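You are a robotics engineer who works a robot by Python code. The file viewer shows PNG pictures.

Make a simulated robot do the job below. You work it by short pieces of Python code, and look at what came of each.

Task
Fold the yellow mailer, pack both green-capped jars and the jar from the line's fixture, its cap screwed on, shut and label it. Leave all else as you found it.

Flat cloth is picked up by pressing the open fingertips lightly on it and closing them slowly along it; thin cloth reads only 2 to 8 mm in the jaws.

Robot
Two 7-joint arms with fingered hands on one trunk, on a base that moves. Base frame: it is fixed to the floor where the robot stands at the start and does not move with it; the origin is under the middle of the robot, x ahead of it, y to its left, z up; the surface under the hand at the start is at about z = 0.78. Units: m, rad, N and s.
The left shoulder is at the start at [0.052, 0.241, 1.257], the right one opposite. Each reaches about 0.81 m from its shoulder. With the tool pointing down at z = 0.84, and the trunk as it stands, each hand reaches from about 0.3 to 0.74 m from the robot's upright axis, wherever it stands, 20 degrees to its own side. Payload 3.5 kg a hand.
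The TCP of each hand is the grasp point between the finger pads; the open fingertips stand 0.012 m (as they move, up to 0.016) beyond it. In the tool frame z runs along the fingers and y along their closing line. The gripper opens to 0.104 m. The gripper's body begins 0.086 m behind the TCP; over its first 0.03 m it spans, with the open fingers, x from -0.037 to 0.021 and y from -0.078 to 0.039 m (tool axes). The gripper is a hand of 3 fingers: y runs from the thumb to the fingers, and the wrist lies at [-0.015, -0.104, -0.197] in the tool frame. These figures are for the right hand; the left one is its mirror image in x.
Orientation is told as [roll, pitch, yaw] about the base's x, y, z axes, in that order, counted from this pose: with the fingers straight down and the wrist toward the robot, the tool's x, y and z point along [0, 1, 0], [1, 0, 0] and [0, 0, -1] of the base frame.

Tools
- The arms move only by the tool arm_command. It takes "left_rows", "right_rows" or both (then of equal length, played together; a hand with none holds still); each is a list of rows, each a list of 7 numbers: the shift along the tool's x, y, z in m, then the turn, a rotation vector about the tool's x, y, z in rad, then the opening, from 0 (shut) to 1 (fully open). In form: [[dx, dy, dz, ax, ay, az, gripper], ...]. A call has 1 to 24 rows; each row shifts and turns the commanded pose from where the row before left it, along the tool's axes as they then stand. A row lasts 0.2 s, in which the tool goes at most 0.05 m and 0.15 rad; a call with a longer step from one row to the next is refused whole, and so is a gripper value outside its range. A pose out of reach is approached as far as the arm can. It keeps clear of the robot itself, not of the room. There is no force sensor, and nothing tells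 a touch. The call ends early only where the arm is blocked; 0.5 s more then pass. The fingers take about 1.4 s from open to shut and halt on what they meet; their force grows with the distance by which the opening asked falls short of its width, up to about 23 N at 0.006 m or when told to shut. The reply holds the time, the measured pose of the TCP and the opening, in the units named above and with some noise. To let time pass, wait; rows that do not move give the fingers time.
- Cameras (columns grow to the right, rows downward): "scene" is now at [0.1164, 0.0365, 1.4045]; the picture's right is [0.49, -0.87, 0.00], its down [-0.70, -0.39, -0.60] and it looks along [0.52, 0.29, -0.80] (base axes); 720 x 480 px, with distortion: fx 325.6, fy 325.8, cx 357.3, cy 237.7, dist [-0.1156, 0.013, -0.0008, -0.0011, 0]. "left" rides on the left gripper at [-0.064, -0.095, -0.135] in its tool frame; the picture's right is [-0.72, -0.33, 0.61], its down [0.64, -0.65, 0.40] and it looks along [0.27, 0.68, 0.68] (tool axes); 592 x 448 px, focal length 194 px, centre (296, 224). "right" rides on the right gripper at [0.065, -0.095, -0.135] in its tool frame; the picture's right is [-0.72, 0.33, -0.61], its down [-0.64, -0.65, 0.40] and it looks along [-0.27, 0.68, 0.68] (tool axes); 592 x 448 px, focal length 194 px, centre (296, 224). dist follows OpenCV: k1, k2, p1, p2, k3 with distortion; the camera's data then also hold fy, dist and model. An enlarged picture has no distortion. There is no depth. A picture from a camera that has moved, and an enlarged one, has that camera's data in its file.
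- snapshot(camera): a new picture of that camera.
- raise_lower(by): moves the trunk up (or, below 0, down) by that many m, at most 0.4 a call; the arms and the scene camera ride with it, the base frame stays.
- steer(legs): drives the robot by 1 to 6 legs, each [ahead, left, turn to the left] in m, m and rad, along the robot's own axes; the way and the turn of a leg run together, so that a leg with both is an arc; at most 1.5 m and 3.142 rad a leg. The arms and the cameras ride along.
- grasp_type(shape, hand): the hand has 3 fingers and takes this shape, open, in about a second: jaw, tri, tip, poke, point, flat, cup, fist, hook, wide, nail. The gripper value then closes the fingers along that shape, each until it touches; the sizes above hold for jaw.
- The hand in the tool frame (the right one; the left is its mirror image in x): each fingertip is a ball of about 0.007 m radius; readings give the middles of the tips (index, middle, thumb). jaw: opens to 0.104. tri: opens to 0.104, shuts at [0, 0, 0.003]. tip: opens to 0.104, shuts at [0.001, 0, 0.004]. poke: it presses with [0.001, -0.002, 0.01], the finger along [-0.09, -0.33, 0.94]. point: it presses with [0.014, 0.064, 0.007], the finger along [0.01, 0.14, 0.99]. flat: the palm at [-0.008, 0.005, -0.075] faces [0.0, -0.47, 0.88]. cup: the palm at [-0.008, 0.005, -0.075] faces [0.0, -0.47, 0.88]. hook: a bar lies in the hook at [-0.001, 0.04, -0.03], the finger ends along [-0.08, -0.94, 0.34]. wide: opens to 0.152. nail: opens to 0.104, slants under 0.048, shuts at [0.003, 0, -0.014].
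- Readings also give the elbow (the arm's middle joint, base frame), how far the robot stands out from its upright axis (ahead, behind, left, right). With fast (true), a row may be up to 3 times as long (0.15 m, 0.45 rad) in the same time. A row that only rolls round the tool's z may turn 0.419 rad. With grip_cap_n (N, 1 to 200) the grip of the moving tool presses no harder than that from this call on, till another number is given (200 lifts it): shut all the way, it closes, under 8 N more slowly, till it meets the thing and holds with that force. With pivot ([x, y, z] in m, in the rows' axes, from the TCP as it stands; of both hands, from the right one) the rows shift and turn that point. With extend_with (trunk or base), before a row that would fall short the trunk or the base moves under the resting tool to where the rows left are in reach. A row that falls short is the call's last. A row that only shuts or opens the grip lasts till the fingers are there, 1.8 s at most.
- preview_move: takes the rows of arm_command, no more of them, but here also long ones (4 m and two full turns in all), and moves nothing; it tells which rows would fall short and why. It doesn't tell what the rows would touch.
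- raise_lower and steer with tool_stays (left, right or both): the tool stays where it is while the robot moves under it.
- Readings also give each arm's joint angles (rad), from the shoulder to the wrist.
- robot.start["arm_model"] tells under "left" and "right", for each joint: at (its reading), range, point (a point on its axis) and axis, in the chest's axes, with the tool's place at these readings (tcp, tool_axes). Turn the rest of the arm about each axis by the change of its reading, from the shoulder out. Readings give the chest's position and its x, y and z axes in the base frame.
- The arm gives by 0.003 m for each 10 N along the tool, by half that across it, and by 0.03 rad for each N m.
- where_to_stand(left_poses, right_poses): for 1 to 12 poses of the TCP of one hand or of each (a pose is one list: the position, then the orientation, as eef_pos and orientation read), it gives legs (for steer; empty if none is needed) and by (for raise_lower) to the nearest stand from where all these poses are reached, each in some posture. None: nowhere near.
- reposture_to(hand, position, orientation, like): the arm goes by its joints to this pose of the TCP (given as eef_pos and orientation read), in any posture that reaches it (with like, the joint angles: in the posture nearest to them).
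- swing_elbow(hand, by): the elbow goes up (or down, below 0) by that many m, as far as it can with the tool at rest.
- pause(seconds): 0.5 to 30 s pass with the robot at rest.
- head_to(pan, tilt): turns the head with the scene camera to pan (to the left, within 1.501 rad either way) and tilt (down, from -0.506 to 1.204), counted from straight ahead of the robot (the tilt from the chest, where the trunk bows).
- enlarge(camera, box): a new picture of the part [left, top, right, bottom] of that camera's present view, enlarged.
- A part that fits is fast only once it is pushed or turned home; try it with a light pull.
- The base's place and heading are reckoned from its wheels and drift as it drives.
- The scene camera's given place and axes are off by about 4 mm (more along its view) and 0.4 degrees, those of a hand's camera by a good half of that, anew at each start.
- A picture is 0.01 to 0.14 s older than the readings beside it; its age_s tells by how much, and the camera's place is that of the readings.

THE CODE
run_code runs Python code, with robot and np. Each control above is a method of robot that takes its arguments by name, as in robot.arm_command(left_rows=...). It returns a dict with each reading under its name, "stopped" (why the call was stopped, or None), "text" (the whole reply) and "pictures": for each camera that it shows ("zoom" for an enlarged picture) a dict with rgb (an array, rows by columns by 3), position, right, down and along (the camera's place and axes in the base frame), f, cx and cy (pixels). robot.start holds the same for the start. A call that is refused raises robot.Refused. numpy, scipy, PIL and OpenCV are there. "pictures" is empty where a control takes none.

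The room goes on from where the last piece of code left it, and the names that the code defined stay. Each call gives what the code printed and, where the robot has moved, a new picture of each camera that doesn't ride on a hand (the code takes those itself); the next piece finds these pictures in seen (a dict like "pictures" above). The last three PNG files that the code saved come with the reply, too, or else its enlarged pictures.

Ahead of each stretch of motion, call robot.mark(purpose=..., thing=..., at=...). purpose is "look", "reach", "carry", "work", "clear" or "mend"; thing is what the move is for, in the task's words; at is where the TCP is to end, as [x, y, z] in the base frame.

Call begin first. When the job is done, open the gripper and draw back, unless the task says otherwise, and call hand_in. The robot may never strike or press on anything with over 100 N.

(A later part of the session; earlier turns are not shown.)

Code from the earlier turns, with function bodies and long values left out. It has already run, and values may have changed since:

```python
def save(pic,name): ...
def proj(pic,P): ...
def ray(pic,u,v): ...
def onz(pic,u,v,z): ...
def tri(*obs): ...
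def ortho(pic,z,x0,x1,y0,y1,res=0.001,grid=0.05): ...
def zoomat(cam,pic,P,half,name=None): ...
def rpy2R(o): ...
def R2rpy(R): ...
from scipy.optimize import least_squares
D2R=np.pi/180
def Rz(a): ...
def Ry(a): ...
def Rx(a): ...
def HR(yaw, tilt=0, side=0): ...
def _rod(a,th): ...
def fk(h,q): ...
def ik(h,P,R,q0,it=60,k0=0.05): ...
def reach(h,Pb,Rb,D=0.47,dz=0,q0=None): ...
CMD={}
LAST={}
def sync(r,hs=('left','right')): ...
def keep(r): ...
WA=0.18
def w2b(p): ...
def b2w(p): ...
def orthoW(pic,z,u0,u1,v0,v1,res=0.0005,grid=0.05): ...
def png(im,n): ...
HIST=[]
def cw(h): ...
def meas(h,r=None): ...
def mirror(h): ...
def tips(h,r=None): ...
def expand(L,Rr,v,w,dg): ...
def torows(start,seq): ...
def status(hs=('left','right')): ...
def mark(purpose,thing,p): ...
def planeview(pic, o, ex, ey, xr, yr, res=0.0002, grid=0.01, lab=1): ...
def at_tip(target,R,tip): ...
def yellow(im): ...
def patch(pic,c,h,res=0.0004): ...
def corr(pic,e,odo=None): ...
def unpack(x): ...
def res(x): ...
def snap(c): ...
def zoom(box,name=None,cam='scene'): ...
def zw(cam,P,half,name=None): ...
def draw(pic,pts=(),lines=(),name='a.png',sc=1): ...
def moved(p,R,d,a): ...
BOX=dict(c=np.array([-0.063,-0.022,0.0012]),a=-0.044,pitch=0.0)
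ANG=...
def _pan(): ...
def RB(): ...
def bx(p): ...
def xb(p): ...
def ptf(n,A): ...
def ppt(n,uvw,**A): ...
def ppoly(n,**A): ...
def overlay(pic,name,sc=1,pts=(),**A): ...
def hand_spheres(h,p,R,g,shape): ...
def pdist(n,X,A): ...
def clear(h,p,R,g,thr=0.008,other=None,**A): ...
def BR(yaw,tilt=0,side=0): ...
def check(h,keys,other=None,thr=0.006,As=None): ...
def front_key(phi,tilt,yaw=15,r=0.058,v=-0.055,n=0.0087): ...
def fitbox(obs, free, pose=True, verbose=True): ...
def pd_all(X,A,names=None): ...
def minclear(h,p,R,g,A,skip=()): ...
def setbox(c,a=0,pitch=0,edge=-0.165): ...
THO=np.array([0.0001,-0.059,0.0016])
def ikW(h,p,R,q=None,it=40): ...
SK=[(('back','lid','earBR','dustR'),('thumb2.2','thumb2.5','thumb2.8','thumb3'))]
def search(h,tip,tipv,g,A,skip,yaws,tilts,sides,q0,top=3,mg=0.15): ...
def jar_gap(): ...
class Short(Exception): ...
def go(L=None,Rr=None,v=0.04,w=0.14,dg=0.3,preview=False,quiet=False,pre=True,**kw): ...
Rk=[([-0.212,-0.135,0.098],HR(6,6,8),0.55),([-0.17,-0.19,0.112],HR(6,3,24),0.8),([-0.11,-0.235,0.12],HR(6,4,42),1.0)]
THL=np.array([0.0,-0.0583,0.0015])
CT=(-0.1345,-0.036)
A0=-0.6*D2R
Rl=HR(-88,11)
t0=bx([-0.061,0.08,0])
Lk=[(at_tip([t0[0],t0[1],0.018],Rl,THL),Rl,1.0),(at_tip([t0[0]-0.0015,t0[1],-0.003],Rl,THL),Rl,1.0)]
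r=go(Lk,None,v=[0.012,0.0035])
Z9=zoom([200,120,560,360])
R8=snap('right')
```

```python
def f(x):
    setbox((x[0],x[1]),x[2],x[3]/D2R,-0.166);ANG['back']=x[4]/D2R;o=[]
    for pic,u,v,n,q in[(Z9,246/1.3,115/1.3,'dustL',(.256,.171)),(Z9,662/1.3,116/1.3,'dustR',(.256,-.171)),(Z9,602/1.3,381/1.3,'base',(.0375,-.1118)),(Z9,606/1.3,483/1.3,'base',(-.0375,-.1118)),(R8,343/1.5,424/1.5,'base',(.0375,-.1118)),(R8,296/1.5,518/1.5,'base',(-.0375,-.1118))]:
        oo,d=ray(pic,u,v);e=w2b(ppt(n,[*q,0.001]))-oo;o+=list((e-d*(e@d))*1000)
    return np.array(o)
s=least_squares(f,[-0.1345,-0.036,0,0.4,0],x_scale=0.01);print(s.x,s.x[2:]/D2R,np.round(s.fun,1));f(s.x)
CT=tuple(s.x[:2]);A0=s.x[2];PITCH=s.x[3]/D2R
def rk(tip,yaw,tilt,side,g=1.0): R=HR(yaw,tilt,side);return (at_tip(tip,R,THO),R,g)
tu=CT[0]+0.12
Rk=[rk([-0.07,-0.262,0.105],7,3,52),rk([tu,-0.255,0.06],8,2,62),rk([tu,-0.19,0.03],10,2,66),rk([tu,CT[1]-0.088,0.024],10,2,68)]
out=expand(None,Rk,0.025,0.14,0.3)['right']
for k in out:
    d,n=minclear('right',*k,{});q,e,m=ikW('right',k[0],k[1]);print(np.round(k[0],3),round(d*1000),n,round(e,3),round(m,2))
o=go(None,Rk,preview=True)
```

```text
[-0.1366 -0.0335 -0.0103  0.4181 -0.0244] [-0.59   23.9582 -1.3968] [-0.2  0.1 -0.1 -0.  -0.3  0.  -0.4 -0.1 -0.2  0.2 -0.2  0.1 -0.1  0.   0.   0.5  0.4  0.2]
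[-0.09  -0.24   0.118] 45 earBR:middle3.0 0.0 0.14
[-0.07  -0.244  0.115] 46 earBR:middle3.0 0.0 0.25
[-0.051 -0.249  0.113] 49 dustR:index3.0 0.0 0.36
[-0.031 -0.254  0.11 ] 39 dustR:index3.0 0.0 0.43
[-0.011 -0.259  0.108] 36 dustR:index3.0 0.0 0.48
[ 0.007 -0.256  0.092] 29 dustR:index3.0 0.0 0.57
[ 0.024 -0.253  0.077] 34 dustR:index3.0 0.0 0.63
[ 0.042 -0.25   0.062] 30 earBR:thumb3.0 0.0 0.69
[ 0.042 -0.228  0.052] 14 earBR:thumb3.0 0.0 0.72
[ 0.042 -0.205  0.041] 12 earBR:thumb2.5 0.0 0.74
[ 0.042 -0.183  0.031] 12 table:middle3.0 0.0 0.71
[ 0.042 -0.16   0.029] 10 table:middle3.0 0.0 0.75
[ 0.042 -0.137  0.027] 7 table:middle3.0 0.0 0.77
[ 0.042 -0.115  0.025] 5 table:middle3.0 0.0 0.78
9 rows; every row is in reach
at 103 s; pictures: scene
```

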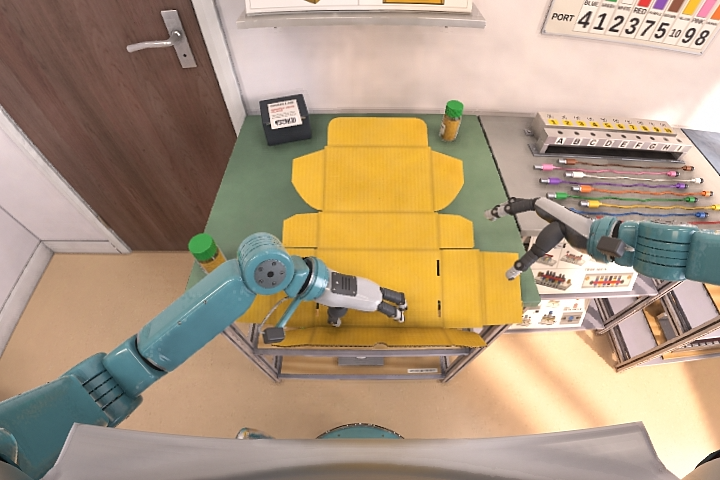

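```python
Rk[-1]=rk([tu+0.001,CT[1]-0.088,0.029],10,2,71)
print(minclear('right',*Rk[-1],{}))
mark('reach',"the yellow mailer's back wall",Rk[-1][0])
r=go(None,Rk,v=0.025)
Z9=zoom([200,120,560,360],'b.png');R8=snap('right');overlay(R8,'a.png',1.2)
setbox(CT,A0,0);ANG['back']=0
Rl=BR(-90,2,38);mid=(np.array([-0.0061,0.058,0.0026])+THL)/2
def hold(u,v,z,R=Rl): return (at_tip(bx([u,v,0])*[1,1,0]+[0,0,z],R,mid),R,1.0)
Lhold=hold(0.003,0.045,0.004)
for phi in(120,130,138): print(phi,minclear('left',*Lhold,dict(back=phi),skip=[(('base','table','sideL'),('thumb2.','thumb3','index2.','index3','middle2.','middle3'))]))
print(ikW('left',*Lhold[:2]))
def back_key(phi,yaw,tilt,side,r=0.06,v=-0.088,n=0.0087):
    R=BR(yaw,tilt,side);return (at_tip(ppt('back',[0.0715+r,v,-n],back=phi),R,THO),R,1.0)
BK=[(45,14,2,70),(60,20,0,64),(75,28,0,60),(90,32,-5,54),(105,34,-6,50),(120,34,-6,46),(134,34,-6,44)]
for b in BK:
    k=back_key(*b);q,e,m=ikW('right',k[0],k[1]);print(b,minclear('right',*k,dict(back=b[0]),skip=SK),np.round(q,1),round(e,3),round(m,2),[x for x in clear('right',*k,other=Lhold,back=b[0]) if 'hands' in x])
```

```text
(np.float64(0.008387276580980992), 'dustR:palm0.2')
right W [ 0.0413 -0.1139  0.0288] err mm [-1.7  0.7 -1.3] rot err [-0.003 -0.     0.002] open 0.0984 q [ 1.23  0.48 -1.97  0.77  0.59  0.78  2.11]
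120 (np.float64(0.00918345897446323), 'base:index1.8')
130 (np.float64(-0.013429172449579946), 'dustL:palm2.0')
138 (np.float64(-0.03830855902378771), 'dustL:palm1.8')
(array([ 0.4023,  0.4581, -0.9284,  2.0141,  0.39  , -0.8667, -0.7683]), np.float64(2.878522153706686e-16), np.float64(0.49914155569173646))
(45, 14, 2, 70) (np.float64(-0.0039055104819166143), 'back:thumb2.0') [ 1.2  0.5 -1.9  0.7  0.4  0.8  2.2] 0.0 0.71 []
(60, 20, 0, 64) (np.float64(-0.0003320369683138518), 'back:thumb2.0') [ 1.3  0.5 -1.9  0.8  0.2  0.8  2.3] 0.0 0.63 []
(75, 28, 0, 60) (np.float64(0.003935600635589523), 'dustR:cam2.0') [ 1.4  0.5 -2.   0.8  0.1  0.9  2.3] 0.0 0.59 []
(90, 32, -5, 54) (np.float64(0.006876358038917372), 'dustR:cam2.0') [ 1.5  0.5 -2.   0.9 -0.   0.9  2.4] 0.0 0.52 []
(105, 34, -6, 50) (np.float64(0.014106544998070089), 'back:thumb2.0') [ 1.5  0.5 -2.1  1.1 -0.1  0.8  2.4] 0.0 0.46 []
(120, 34, -6, 46) (np.float64(0.016597095432382226), 'back:thumb2.0') [ 1.6  0.5 -2.2  1.2 -0.1  0.6  2.4] 0.0 0.38 []
(134, 34, -6, 44) (np.float64(0.01823836436441989), 'back:thumb2.0') [ 1.6  0.6 -2.2  1.3 -0.   0.6  2.3] 0.0 0.33 []
at 109 s; pictures: scene, b.png, a.png
```

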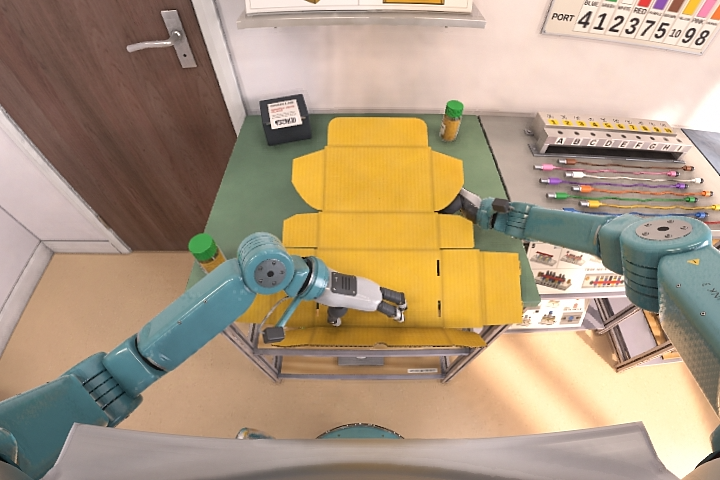

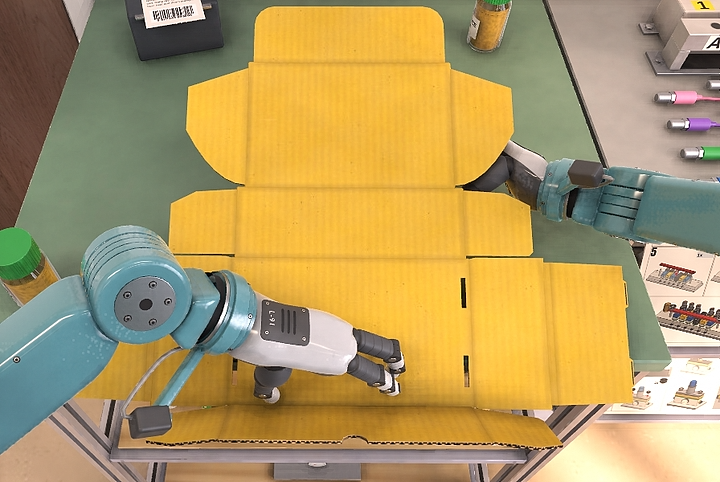

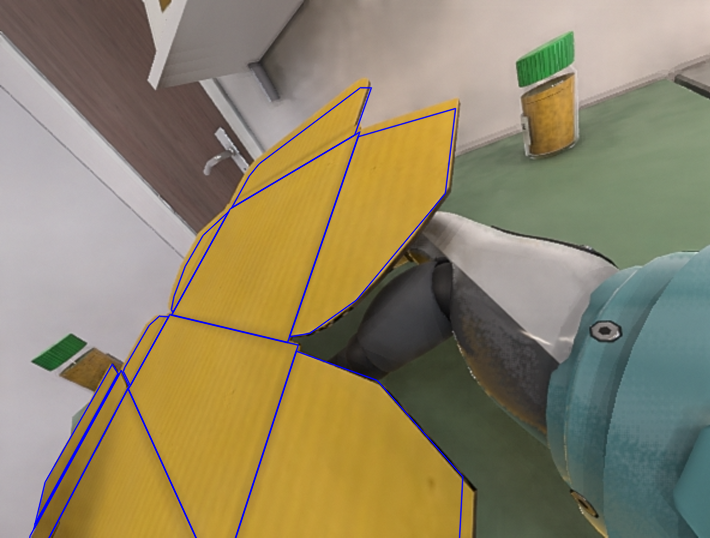

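```python
SKL=[(('base','table','sideL'),('thumb2.','thumb3','index2.','index3','middle2.','middle3','index1.8'))]
rs=[]
for yaw in(-70,-80,-90):
  for side in(38,45,52):
    for u in(-0.012,-0.002):
      for v in(0.045,0.065,0.085):
        R=BR(yaw,2,side);k=hold(u,v,0.0095,R)
        d0,n0=minclear('left',*k,dict(back=60),skip=SKL)
        ph=max([p for p in range(110,150,3) if minclear('left',*k,dict(back=p),skip=SKL+[(('front','earFL','base','table'),('',))])[0]>0] or [0])
        if d0>0: rs.append((ph,round(d0*1000),n0,yaw,side,u,v,np.round(xb(k[0]+k[1]@THL)[:2],3).tolist()))
rs.sort(reverse=True)
for r_ in rs[:22]:print(r_)
```

```text
(134, 4, 'front:thumb0.2', -70, 38, -0.012, 0.085, [-0.029, 0.141])
(134, 2, 'front:thumb0.0', -80, 45, -0.002, 0.085, [-0.009, 0.143])
(134, 2, 'front:thumb0.0', -80, 45, -0.002, 0.065, [-0.009, 0.123])
(134, 2, 'front:palm0.2', -90, 45, -0.002, 0.085, [0.001, 0.143])
(131, 11, 'front:thumb0.0', -70, 38, -0.002, 0.085, [-0.019, 0.141])
(131, 8, 'front:palm0.0', -90, 38, -0.012, 0.085, [-0.009, 0.143])
(131, 7, 'front:thumb0.0', -80, 38, -0.012, 0.085, [-0.019, 0.143])
(131, 7, 'front:thumb0.0', -80, 38, -0.012, 0.065, [-0.019, 0.123])
(131, 4, 'front:thumb0.2', -70, 38, -0.012, 0.065, [-0.029, 0.121])
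(131, 4, 'front:thumb0.2', -70, 38, -0.012, 0.045, [-0.029, 0.101])
(131, 2, 'front:thumb0.0', -80, 45, -0.002, 0.045, [-0.009, 0.103])
(131, 2, 'front:palm0.2', -90, 45, -0.002, 0.065, [0.001, 0.123])
(131, 2, 'front:palm0.2', -90, 45, -0.002, 0.045, [0.001, 0.103])
(128, 15, 'front:palm0.2', -90, 38, -0.002, 0.085, [0.001, 0.143])
(128, 14, 'front:thumb0.0', -80, 38, -0.002, 0.085, [-0.009, 0.143])
(128, 14, 'front:thumb0.0', -80, 38, -0.002, 0.065, [-0.009, 0.123])
(128, 14, 'front:thumb0.0', -80, 38, -0.002, 0.045, [-0.009, 0.103])
(128, 11, 'front:thumb0.0', -70, 38, -0.002, 0.065, [-0.019, 0.121])
(128, 11, 'front:thumb0.0', -70, 38, -0.002, 0.045, [-0.019, 0.101])
(128, 8, 'front:palm0.0', -90, 38, -0.012, 0.065, [-0.009, 0.123])
(128, 8, 'front:palm0.0', -90, 38, -0.012, 0.045, [-0.009, 0.103])
(128, 7, 'front:thumb0.0', -80, 38, -0.012, 0.045, [-0.019, 0.103])
at 109 s; pictures: none, as the robot has not moved
```

```python
Rl=BR(-80,2,43);Lhold=hold(-0.002,0.055,0.004,Rl)
pl,Rl0,_=cw('left')
Lk=[(pl+[0.002,0,0.018],),(hold(-0.03,0.045,0.036,BR(-84,5,22))),hold(-0.004,0.055,0.034,Rl)]
k45=back_key(45,14,2,70)
mark('reach',"the yellow mailer's base",Lhold[0])
r=go(Lk,[None,k45,None],v=[0.006,0.02,0.02])
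Z9=zoom([200,120,560,360]);overlay(Z9,'a.png',1.0,back=45);print(xb(tips('left')))
mark('work',"the yellow mailer's base",Lhold[0])
r=go([Lhold],None,v=0.005);print(xb(tips('left')));status(['right'])
Z9=zoom([200,120,560,360]);overlay(Z9,'b.png',1.3,back=45);R8=snap('right');overlay(R8,'c.png',1.2,back=45)
```

```text
left W [-0.1409  0.0216  0.0373] err mm [-1.7 -0.1 -0.3] rot err [-0.001 -0.007 -0.   ] open 0.099 q [ 0.31  0.43 -0.93  2.16  0.04 -0.98 -0.55]
right W [ 0.04   -0.1119  0.0375] err mm [-0.6  0.5 -1.1] rot err [-0.003  0.     0.003] open 0.1028 q [ 1.26  0.47 -2.01  0.74  0.55  0.83  2.16]
[[ 0.0013 -0.0031  0.0307]
 [ 0.0144 -0.0028  0.042 ]
 [-0.0131  0.1155  0.0325]]
left W [-0.138  0.02   0.014] err mm [-0.8 -1.6  6.4] rot err [-0.029 -0.016 -0.008] open 0.1011 q [ 0.28  0.44 -0.94  2.09  0.02 -0.86 -0.54]
[[ 0.006  -0.0051  0.0129]
 [ 0.0168 -0.0043  0.0205]
 [-0.0087  0.113   0.0103]]
right W [ 0.038  -0.1127  0.0374] err mm [-2.6 -0.3 -1.2] rot err [-0.003 -0.008  0.007] open 0.1026 q [ 1.26  0.46 -2.01  0.73  0.55  0.84  2.15]
at 116 s; pictures: scene, a.png, b.png, c.png
```

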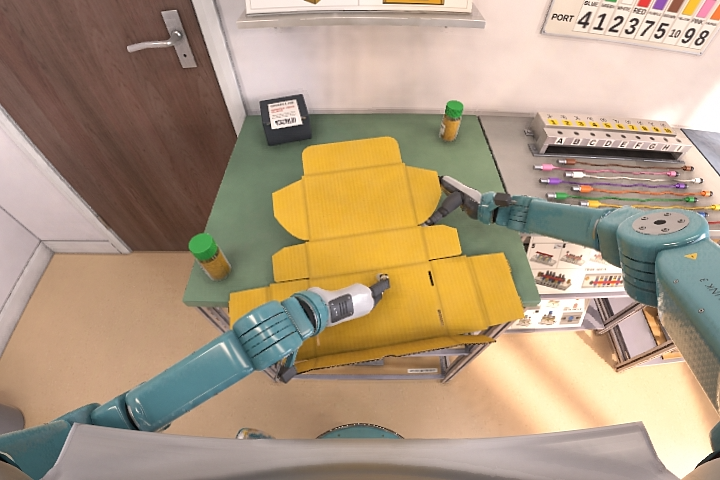

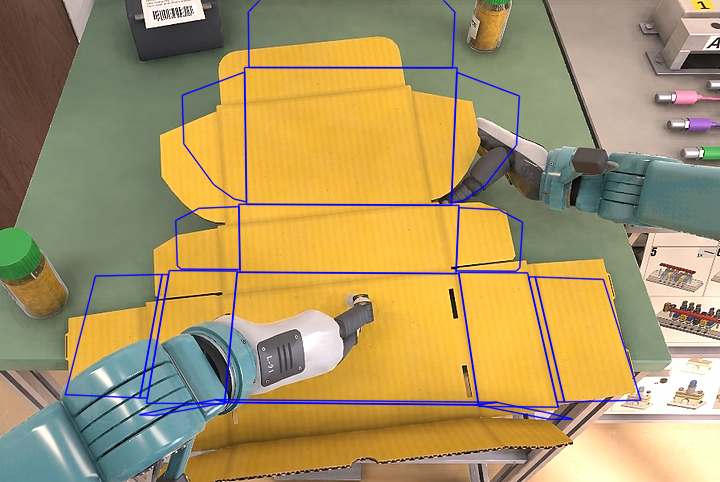

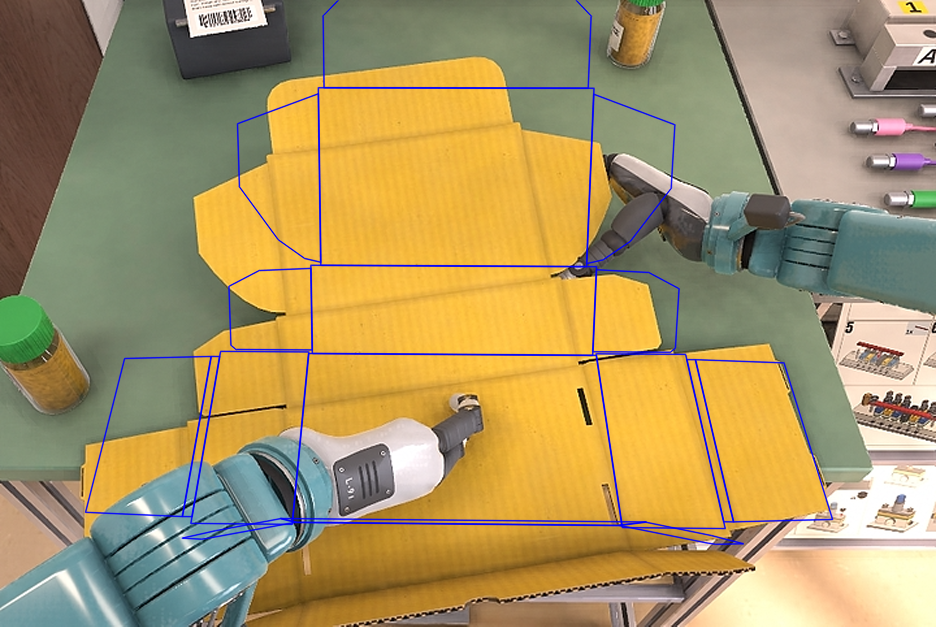

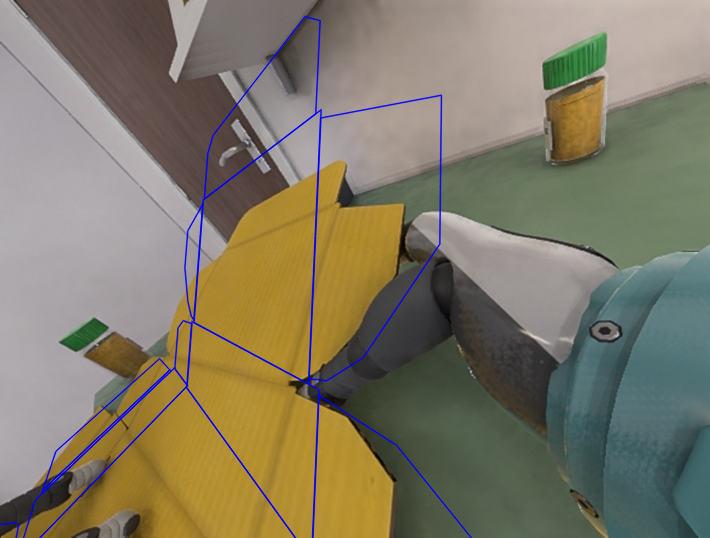

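```python
def setpose(x):
    BOX['c'][:]=x[:3];BOX['a']=x[3];BOX['pitch']=x[4]
def fit6(obs,free,x0):
    def f(x):
        setpose(x);o=[]
        for i,n in enumerate(free):ANG[n]=x[5+i]/D2R
        for pic,u,v,n,q in obs:
            oo,d=ray(pic,u,v);e=w2b(ppt(n,[*q,0.001]))-oo;o+=list((e-d*(e@d))*1000)
        return np.array(o)
    s=least_squares(f,np.r_[x0,[ANG[n]*D2R for n in free]],x_scale=0.01,loss='soft_l1');f(s.x)
    print(s.x[:3],s.x[3:]/D2R,np.round(np.linalg.norm(s.fun.reshape(-1,3),axis=1),1))
ANG['back']=10;k=1/1.3;j=1/1.2
fit6([(Z9,195*k,197*k,'dustL',(.256,.171)),(Z9,600*k,143*k,'dustR',(.256,-.171)),(Z9,520*k,123*k,'lid',(.2835,-.107)),(Z9,267*k,155*k,'lid',(.2835,.107)),(Z9,584*k,406*k,'base',(.0375,-.1118)),(Z9,608*k,505*k,'base',(-.0375,-.1118)),(Z9,769*k,345*k,'innerR',(.0655,-.269)),(Z9,86*k,445*k,'innerL',(.0655,.269)),(Z9,285*k,315*k,'back',(.1445,.108)),(R8,403*j,205*j,'dustR',(.256,-.171)),(R8,339*j,205*j,'lid',(.2835,-.107))],['back','lid','dustR'],[-0.16,-0.02,0.002,0.15,0])
overlay(Z9,'b.png',1.3);overlay(R8,'c.png',1.2);print(xb(tips('left')),xb(tips('right')))
zw('right',tips('right')[2],60,'a.png');
```

```text
[-0.1697 -0.0317 -0.0072] [  9.4703 -18.4192  -0.7002   4.7585   4.2526] [1.8 0.5 1.3 1.5 1.6 0.2 1.7 1.4 2.3 0.7 0.2]
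[[ 0.0422 -0.0132  0.0083]
 [ 0.0548 -0.0143  0.0121]
 [ 0.0472  0.1056  0.004 ]] [[ 0.2518 -0.1063 -0.0305]
 [ 0.2487 -0.112  -0.047 ]
 [ 0.1379 -0.1156 -0.0045]]
at 116 s; pictures: b.png, c.png, a.png
```

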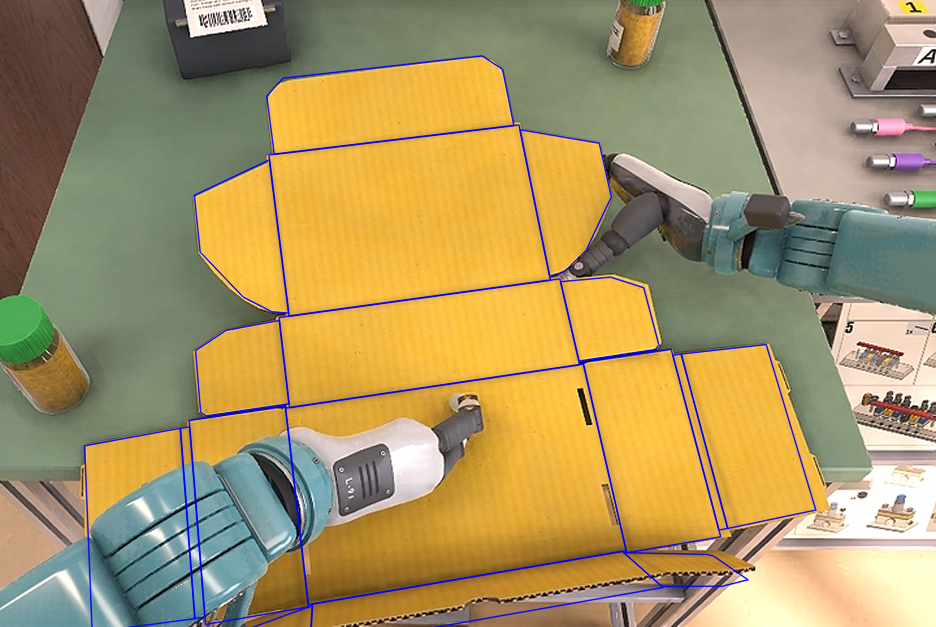

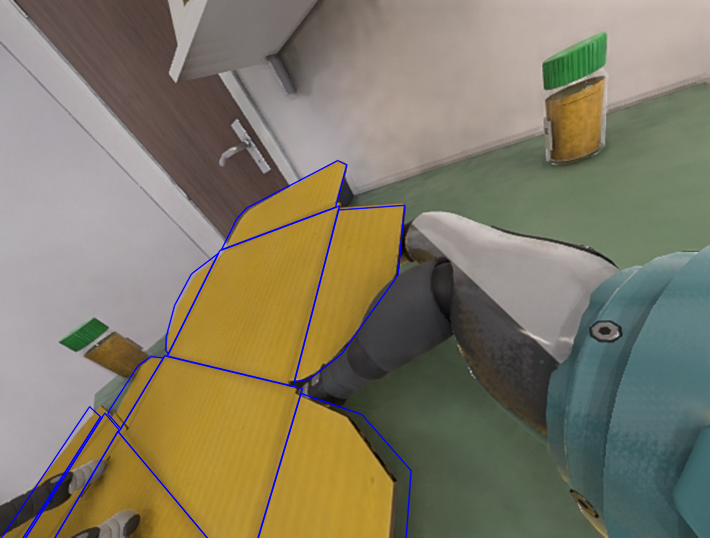

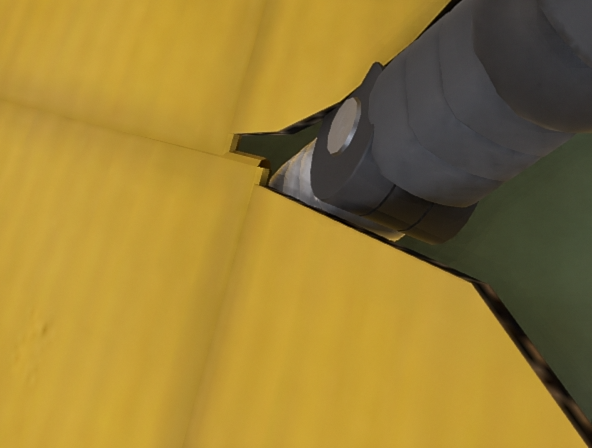

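```python
BOX['roll']=0.0
def RB(): return Rz(BOX['a'])@Ry(BOX['pitch'])@Rx(BOX.get('roll',0))
L8=snap('left');save(L8,'a.png');Z10=zoom([215,215,535,400],'b.png');ZR8=zoom([0,200,330,448],'c.png','right')
print(tips('left'),tips('right'))
```

```text
[[-0.1306 -0.0386  0.0141]
 [-0.1198 -0.0379  0.0217]
 [-0.1441  0.0796  0.0115]] [[ 0.093  -0.0957  0.0434]
 [ 0.0962 -0.1009  0.0269]
 [-0.0202 -0.124   0.0322]]
at 116 s; pictures: a.png, b.png, c.png
```

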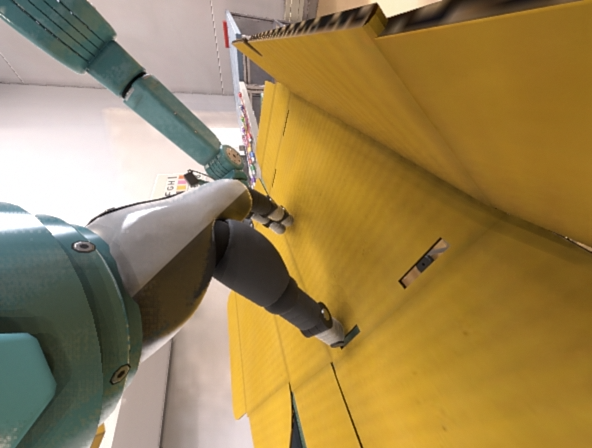

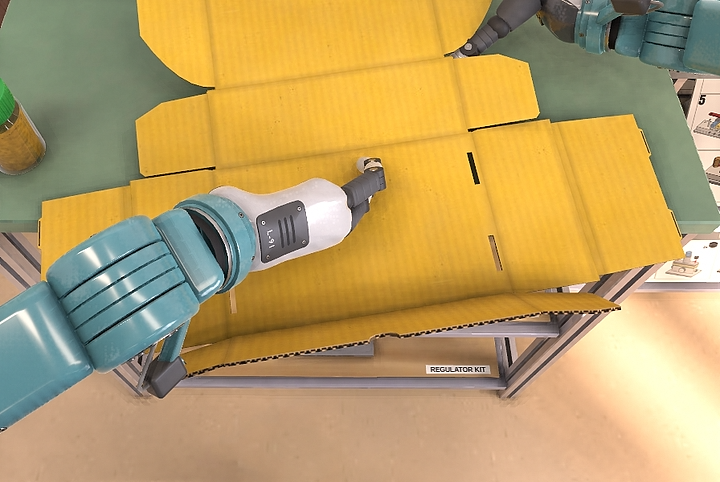

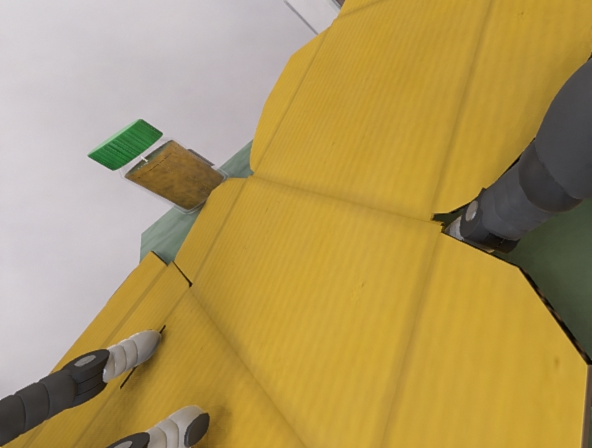

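```python
ANG.update(back=20,lid=0,dustR=0)
obs=[(Z9,195*k,197*k,'dustL',(.256,.171)),(Z9,600*k,143*k,'dustR',(.256,-.171)),(Z9,520*k,123*k,'lid',(.2835,-.107)),(Z9,267*k,155*k,'lid',(.2835,.107)),(Z10,474,168,'base',(.0375,-.1118)),(Z10,495,252,'base',(-.0375,-.1118)),(Z10,233,300,'base',(-.0375,.1118)),(L8,424,263,'base',(-.0375,.1118)),(Z10,215,167,'base',(.073,.116)),(Z10,469,130,'base',(.073,-.116)),(ZR8,190,286,'base',(.073,.116)),(ZR8,251,177,'back',(.1445,.108)),(ZR8,433,220,'back',(.1445,-.108)),(Z9,285*k,315*k,'back',(.1445,.108)),(R8,403*j,205*j,'dustR',(.256,-.171)),(R8,339*j,205*j,'lid',(.2835,-.107)),(Z10,634,115,'innerR',(.0655,-.269)),(Z10,42,202,'innerL',(.0655,.269))]
def fit6(obs,free,x0):
    def f(x):
        setpose(x);BOX['roll']=x[5];o=[]
        for i,n in enumerate(free):ANG[n]=x[6+i]/D2R
        for pic,u,v,n,q in obs:
            oo,d=ray(pic,u,v);e=w2b(ppt(n,[*q,0.001]))-oo;o+=list((e-d*(e@d))*1000)
        return np.array(o)
    s=least_squares(f,np.r_[x0,[ANG[n]*D2R for n in free]],x_scale=0.01,loss='soft_l1');f(s.x)
    print(s.x[:3],s.x[3:]/D2R,np.round(np.linalg.norm(s.fun.reshape(-1,3),axis=1),1))
fit6(obs,['back','lid','dustR'],[-0.17,-0.03,0.002,0.16,0,0])
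print(xb(tips('left')),xb(tips('right')));overlay(Z10,'b.png',1.3);overlay(L8,'a.png',1.2)
```

```text
[-0.1705 -0.0305 -0.0034] [  9.1026 -13.065   -1.2027   7.0891   1.5797   1.9113] [0.5 0.6 1.1 1.7 0.2 0.5 4.7 1.3 1.4 0.3 1.2 0.5 0.6 1.9 0.4 1.  1.9 0.8]
[[ 0.0411 -0.0145  0.0081]
 [ 0.0533 -0.0157  0.013 ]
 [ 0.0457  0.1044  0.0069]] [[ 0.254  -0.1058 -0.0131]
 [ 0.2525 -0.1112 -0.0299]
 [ 0.1382 -0.1162  0.002 ]]
at 116 s; pictures: b.png, a.png
```

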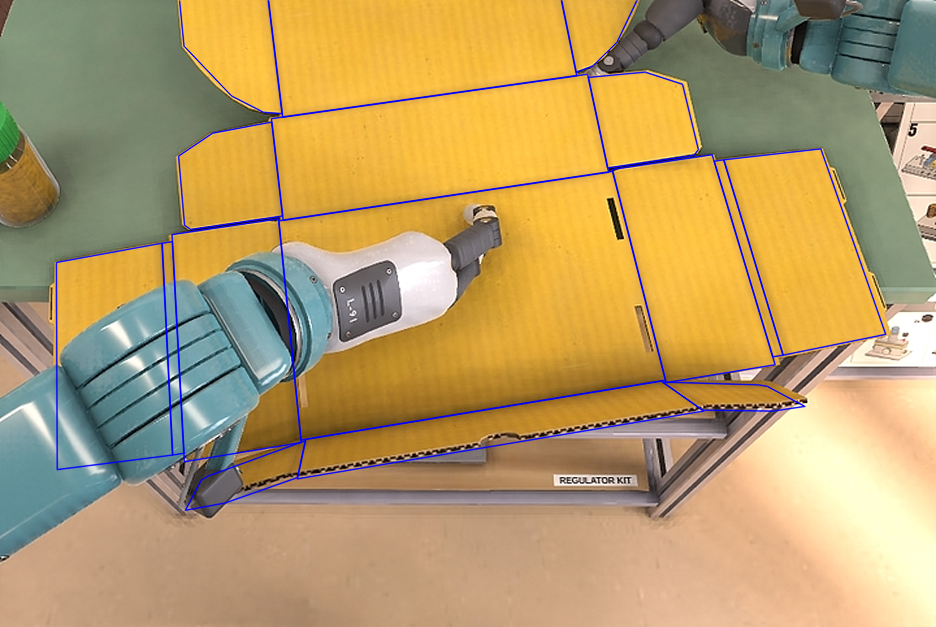

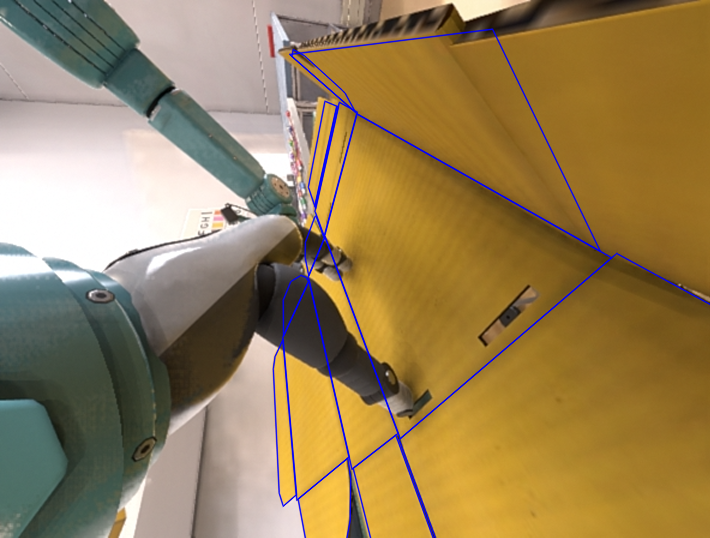

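```python
c0=np.array([-0.1705,-0.0305,0]);c1=np.array([-0.118,-0.035,0]);da=-9.1*D2R
def xf(p,s): return c0+s*(c1-c0)+Rz(da*s)@(p-c0)
pl,Rl0,_=cw('left');pr,Rr0,_=cw('right');tr=pr+Rr0@THO
Lk=[(xf(pl,s),Rz(da*s)@Rl0,1.0) for s in(0.5,1)]
Rk=[(at_tip(xf(tr,s)+[0,0,-0.002*s],Rz(da*s*0.6)@Rr0,THO),Rz(da*s*0.6)@Rr0,1.0) for s in(0.5,1)]
print(ikW('right',*Rk[1][:2]),ikW('left',*Lk[1][:2]))
mark('mend',"the yellow mailer",Lk[1][0])
r=go(Lk,Rk,v=0.01)
BOX['roll']=0;setbox(c1[:2],0,0);ANG.update(back=28,lid=1,dustR=2)
Z9=zoom([200,120,560,360]);overlay(Z9,'b.png',1.3);R8=snap('right');overlay(R8,'c.png',1.2);print(xb(tips('left')),xb(tips('right')))
```

```text
(array([ 1.1647,  0.3364, -1.8117,  0.326 ,  0.3359,  0.9727,  2.3387]), np.float64(2.1569165422724884e-07), np.float64(0.2911022941117858)) (array([ 0.567 ,  0.4639, -1.0238,  1.8544,  0.3835, -0.7237, -0.7113]), np.float64(2.34067781371388e-16), np.float64(0.6588307705991949))
left W [-0.081   0.0084  0.0132] err mm [-4.1 -2.8  5.6] rot err [-0.028 -0.004 -0.009] open 0.0978 q [ 0.56  0.48 -1.02  1.88  0.39 -0.71 -0.71]
right W [ 0.0778 -0.1434  0.0343] err mm [ 0.4  2.1 -2.3] rot err [-0.006 -0.013  0.004] open 0.0988 q [ 1.19  0.33 -2.    0.34  0.55  0.98  2.28]
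[[ 0.0343 -0.0093  0.0065]
 [ 0.0458 -0.0167  0.0194]
 [ 0.0402  0.1017  0.0073]] [[ 0.2521 -0.0968  0.0394]
 [ 0.2548 -0.1024  0.0229]
 [ 0.1376 -0.1153  0.0289]]
at 118 s; pictures: scene, b.png, c.png
```

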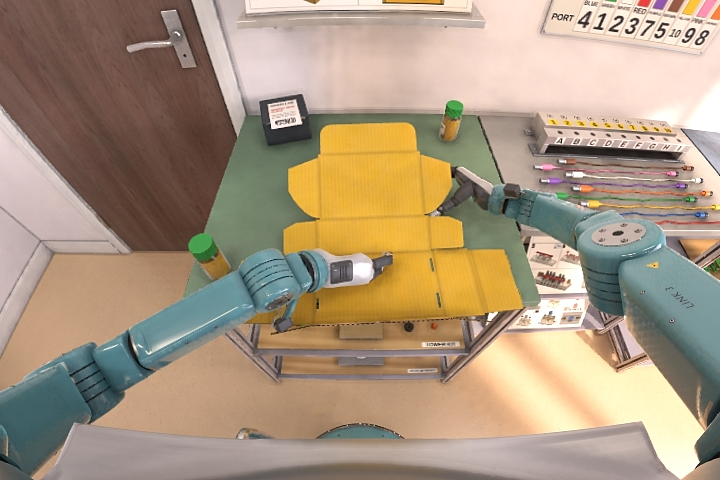

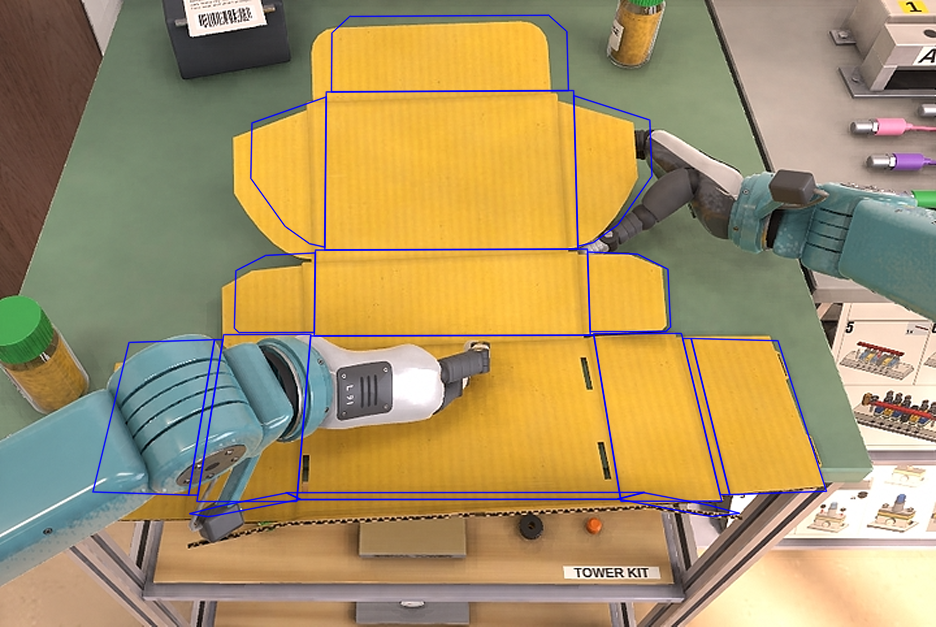

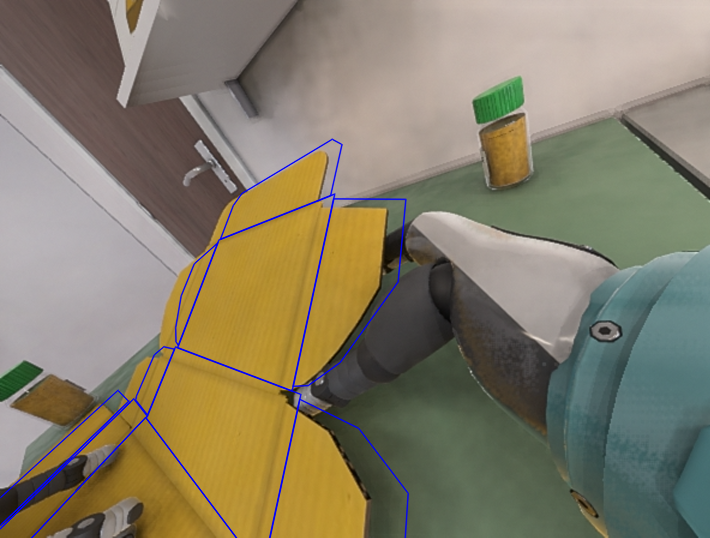

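```python
ANG['earBR']=20
obs=[(Z9,234*k,138*k,'dustL',(.256,.171)),(Z9,634*k,122*k,'dustR',(.256,-.171)),(Z9,558*k,93*k,'lid',(.2835,-.107)),(Z9,308*k,102*k,'lid',(.2835,.107)),(Z9,586*k,373*k,'base',(.0375,-.1118)),(Z9,604*k,460*k,'base',(-.0375,-.1118)),(Z9,305*k,468*k,'base',(-.0375,.1118)),(Z9,311*k,260*k,'back',(.1445,.108)),(R8,386*j,209*j,'dustR',(.256,-.171)),(R8,281*j,391*j,'back',(.1445,-.108)),(R8,369*j,498*j,'earBR',(.127,-.182)),(Z9,662*k,266*k,'earBR',(.127,-.182)),(Z9,775*k,338*k,'innerR',(.0655,-.269))]
fit6(obs,['back','lid','dustR','earBR'],[-0.125,-0.03,0.002,0.03,0,0])
print(xb(tips('left')),xb(tips('right')));Rt,tt=ptf('back',ANG);print('thumb in wall frame',(tips('right')[2]-tt)@Rt)
zw('right',tips('right')[2],50,'a.png');zw('scene',tips('right')[2],30,'b.png');
```

```text
[-0.1271 -0.0308  0.0044] [ 1.917   0.8951 -0.7131 25.739   4.6283 -2.171   8.2788] [1.9 0.1 0.1 1.  0.8 0.6 2.3 2.  0.5 2.  1.7 0.8 2. ]
[[ 0.0429 -0.015   0.0037]
 [ 0.0539 -0.023   0.0167]
 [ 0.0525  0.0957  0.0061]] [[ 0.2571 -0.1102  0.0388]
 [ 0.2599 -0.1157  0.0223]
 [ 0.1421 -0.1247  0.0263]]
thumb in wall frame [ 0.1466 -0.1247 -0.007 ]
at 118 s; pictures: a.png, b.png
```

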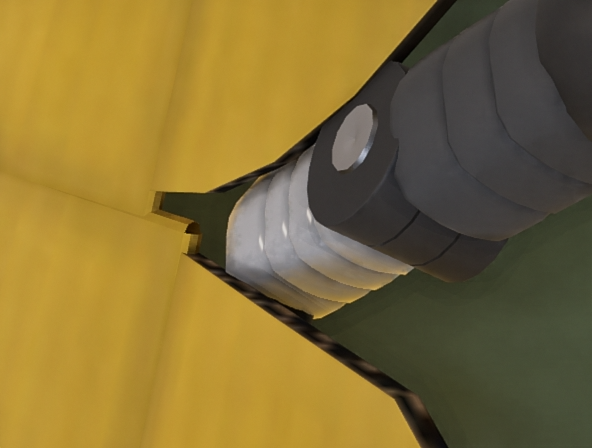

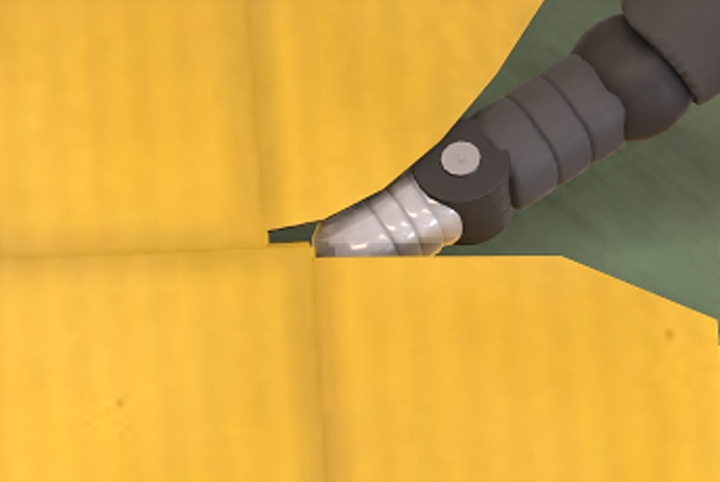

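```python
BOX['c'][2]=0.0012;BOX['pitch']=0;BOX['roll']=0
Rk=[back_key(29,6,2,72,r=0.07,v=-0.108,n=0.011),back_key(38,9,2,71,r=0.063,v=-0.095,n=0.0105),back_key(50,14,2,68,v=-0.09),back_key(62,20,0,64)]
mark('work',"the yellow mailer's back wall",Rk[-1][0])
r=go(None,Rk,v=0.012);status(['left'])
ANG.update(back=60,lid=0,dustR=0,earBR=5)
Z9=zoom([200,90,560,330]);overlay(Z9,'b.png',1.3);R8=snap('right');overlay(R8,'c.png',1.2)
```

```text
right hand would fall short: row 2 (row 2: the arm is stretched; short by 0.006 m and 0.017 rad; another posture of the arm reaches the last pose; with extend_with the robot looks for a place from which the rows are in reach)
right fingertips at the last pose, as now bent (base frame): [[0.616, 0.236, 0.833], [0.621, 0.232, 0.817], [0.522, 0.17, 0.827]]
Traceback (most recent call last):
  File "code59", line 5, in <module>
    r=go(None,Rk,v=0.012);status(['left'])
  File "code47", line 9, in go
    if 'every row is in reach' not in t: print(t);raise Short('preview')
                                                  ^^^^^^^^^^^^^^^^^^^^^^
Short: preview
at 118 s; pictures: scene
```

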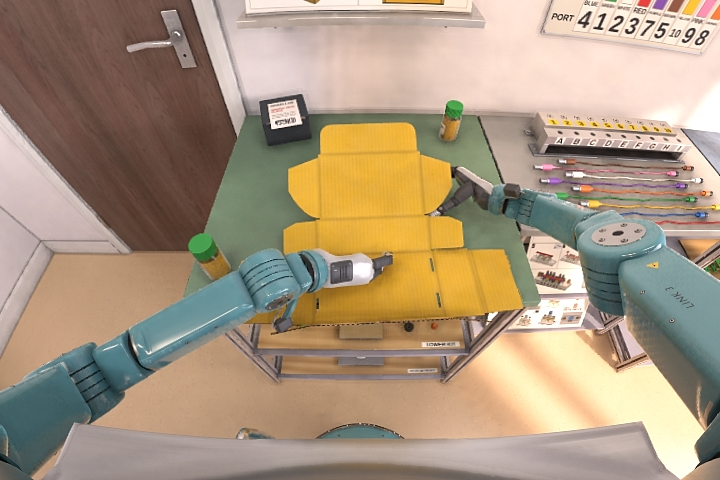

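```python
Rk=[back_key(29,2,3,72,r=0.07,v=-0.108,n=0.011),back_key(38,3,3,71,r=0.063,v=-0.095,n=0.0105),back_key(50,9,3,68,v=-0.09),back_key(62,16,1,64)]
for kk in Rk: print(ikW('right',*kk[:2]))
r=go(None,Rk,v=0.012);status(['left'])
ANG.update(back=60,lid=0,dustR=0,earBR=5)
Z9=zoom([200,90,560,330]);overlay(Z9,'b.png',1.3);R8=snap('right');overlay(R8,'c.png',1.2)
```

```text
(array([ 1.1444,  0.4469, -1.7849,  0.6168,  0.4813,  0.7677,  2.1831]), np.float64(2.5230934223951766e-14), np.float64(0.5818570318323409))
(array([ 1.1725,  0.5129, -1.7975,  0.8   ,  0.5124,  0.6652,  2.1179]), np.float64(4.03435966604825e-16), np.float64(0.765090438346639))
(array([ 1.241 ,  0.5236, -1.8613,  0.8496,  0.4225,  0.6765,  2.1758]), np.float64(2.9452319154396977e-16), np.float64(0.704362752171054))
(array([ 1.3136,  0.4817, -1.9317,  0.8004,  0.2673,  0.769 ,  2.2902]), np.float64(1.2536060110215807e-16), np.float64(0.6339696796365657))
right W [ 0.0436 -0.1017  0.0487] err mm [ 3.6 -2.5 -2.5] rot err [ 0.009 -0.008 -0.005] open 0.0984 q [ 1.36  0.44 -2.13  0.75  0.51  0.83  2.19]
left W [-0.0782  0.0134  0.0139] err mm [-1.3  2.2  6.3] rot err [-0.023 -0.012  0.003] open 0.1015 q [ 0.55  0.48 -1.01  1.88  0.38 -0.71 -0.7 ]
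at 121 s; pictures: scene, b.png, c.png
```

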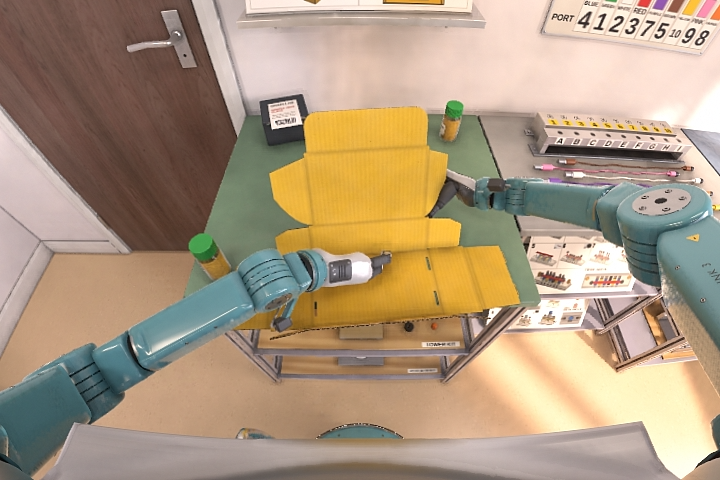

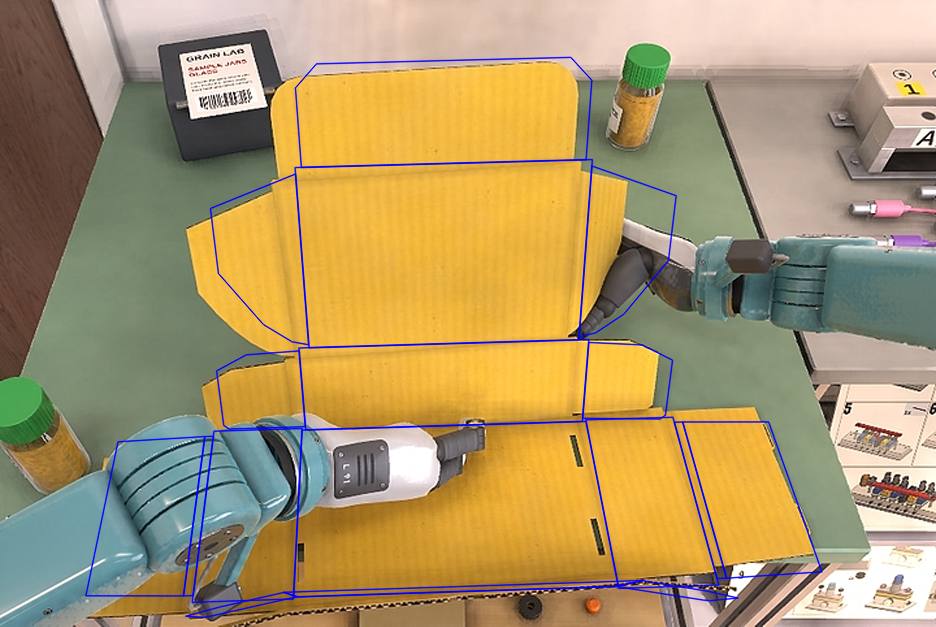

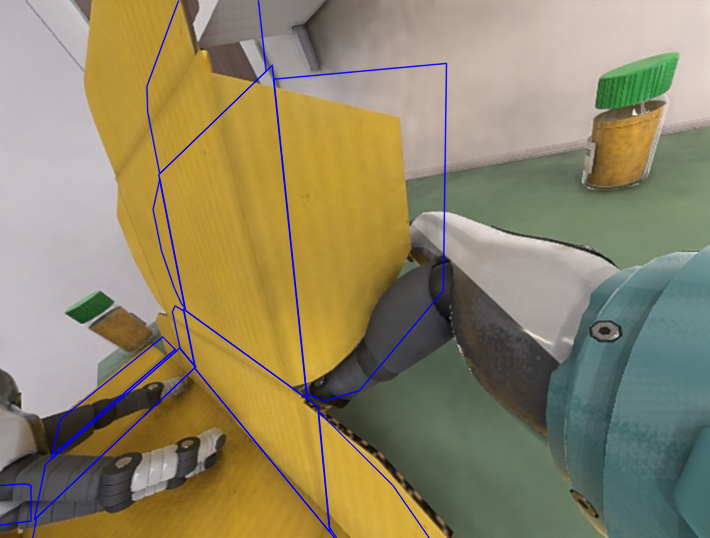

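```python
ANG.update(dustR=-40)
obs=[(Z9,187*k,229*k,'dustL',(.256,.171)),(Z9,628*k,181*k,'dustR',(.256,-.171)),(Z9,582*k,161*k,'lid',(.2835,-.107)),(Z9,272*k,181*k,'lid',(.2835,.107)),(Z9,577*k,450*k,'base',(.0375,-.1118)),(Z9,598*k,536*k,'base',(-.0375,-.1118)),(Z9,294*k,352*k,'back',(.1445,.108)),(R8,398*j,118*j,'dustR',(.256,-.171)),(R8,209*j,52*j,'lid',(.2835,-.107)),(Z9,658*k,352*k,'earBR',(.127,-.182)),(Z9,756*k,407*k,'innerR',(.0655,-.269)),(Z9,815*k,554*k,'innerR',(-.0655,-.269)),(Z9,574*k,414*k,'base',(.073,-.116))]
fit6(obs,['back','lid','dustR','earBR'],[-0.125,-0.03,0.002,0.07,0,0])
print(xb(tips('left')),xb(tips('right')));Rt,tt=ptf('back',ANG);print('tips in wall frame',(tips('right')-tt)@Rt)
overlay(R8,'c.png',1.2);zw('scene',tips('right')[2]+[0.03,-0.02,0.03],45,'b.png');L8=snap('left');overlay(L8,'a.png',1.2)
S,N=hand_spheres('right',*meas('right'),1.0,'jaw');Rl_,tl_=ptf('lid',ANG);Q=(S[:,:3]-tl_)@Rl_
for q,n,s in zip(Q,N,S):
    if n.endswith(('.0','.5')):print(n,np.round(q,3),s[3])
```

```text
[-0.1276 -0.0269  0.0009] [  4.8877  -0.1812  -0.1554  63.0403   3.5073 -39.6063   1.2284] [2.4 1.5 1.3 1.  0.6 0.2 4.1 1.3 1.3 0.7 0.7 0.3 0.8]
[[ 0.0475 -0.0126  0.0078]
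 [ 0.057  -0.0248  0.0199]
 [ 0.0605  0.0952  0.0086]] [[ 0.2192 -0.0719  0.0523]
 [ 0.2226 -0.0786  0.0364]
 [ 0.1084 -0.1008  0.0426]]
tips in wall frame [[ 0.1851 -0.0719 -0.1079]
 [ 0.1724 -0.0786 -0.1182]
 [ 0.1262 -0.1008 -0.0136]]
index0.0 [ 0.205 -0.15  -0.081] 0.011
index0.5 [ 0.202 -0.129 -0.096] 0.009999999999999998
index1.0 [ 0.198 -0.108 -0.11 ] 0.009
index1.5 [ 0.192 -0.097 -0.111] 0.0085
index2.0 [ 0.186 -0.085 -0.112] 0.008
index2.5 [ 0.182 -0.079 -0.112] 0.00775
index3.0 [ 0.179 -0.072 -0.112] 0.0075
middle0.0 [ 0.19  -0.158 -0.09 ] 0.011
middle0.5 [ 0.187 -0.137 -0.104] 0.009999999999999998
middle1.0 [ 0.183 -0.116 -0.119] 0.009
middle1.5 [ 0.177 -0.105 -0.12 ] 0.0085
middle2.0 [ 0.171 -0.093 -0.12 ] 0.008
middle2.5 [ 0.167 -0.087 -0.12 ] 0.00775
middle3.0 [ 0.164 -0.08  -0.12 ] 0.0075
thumb0.0 [ 0.184 -0.185 -0.03 ] 0.019
thumb0.5 [ 0.172 -0.166 -0.027] 0.0165
thumb1.0 [ 0.16  -0.147 -0.023] 0.014
thumb1.5 [ 0.149 -0.134 -0.016] 0.0115
thumb2.0 [ 0.138 -0.121 -0.009] 0.009
thumb2.5 [ 0.133 -0.11  -0.009] 0.0085
thumb3.0 [ 0.127 -0.1   -0.009] 0.008
palm0.0 [ 0.2   -0.172 -0.076] 0.025
palm0.5 [ 0.196 -0.196 -0.052] 0.0275
palm1.0 [ 0.192 -0.22  -0.029] 0.03
palm1.5 [ 0.19  -0.238 -0.017] 0.035
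palm2.0 [ 0.188 -0.256 -0.005] 0.04
palm2.5 [ 0.189 -0.274  0.01 ] 0.0435
palm3.0 [ 0.19  -0.291  0.025] 0.047
cam0.0 [ 0.199 -0.256  0.011] 0.01
cam0.5 [ 0.212 -0.236  0.034] 0.01
cam1.0 [ 0.226 -0.215  0.058] 0.01
cam1.5 [ 0.227 -0.212  0.059] 0.016
cam2.0 [ 0.229 -0.209  0.06 ] 0.022
at 121 s; pictures: c.png, b.png, a.png
```

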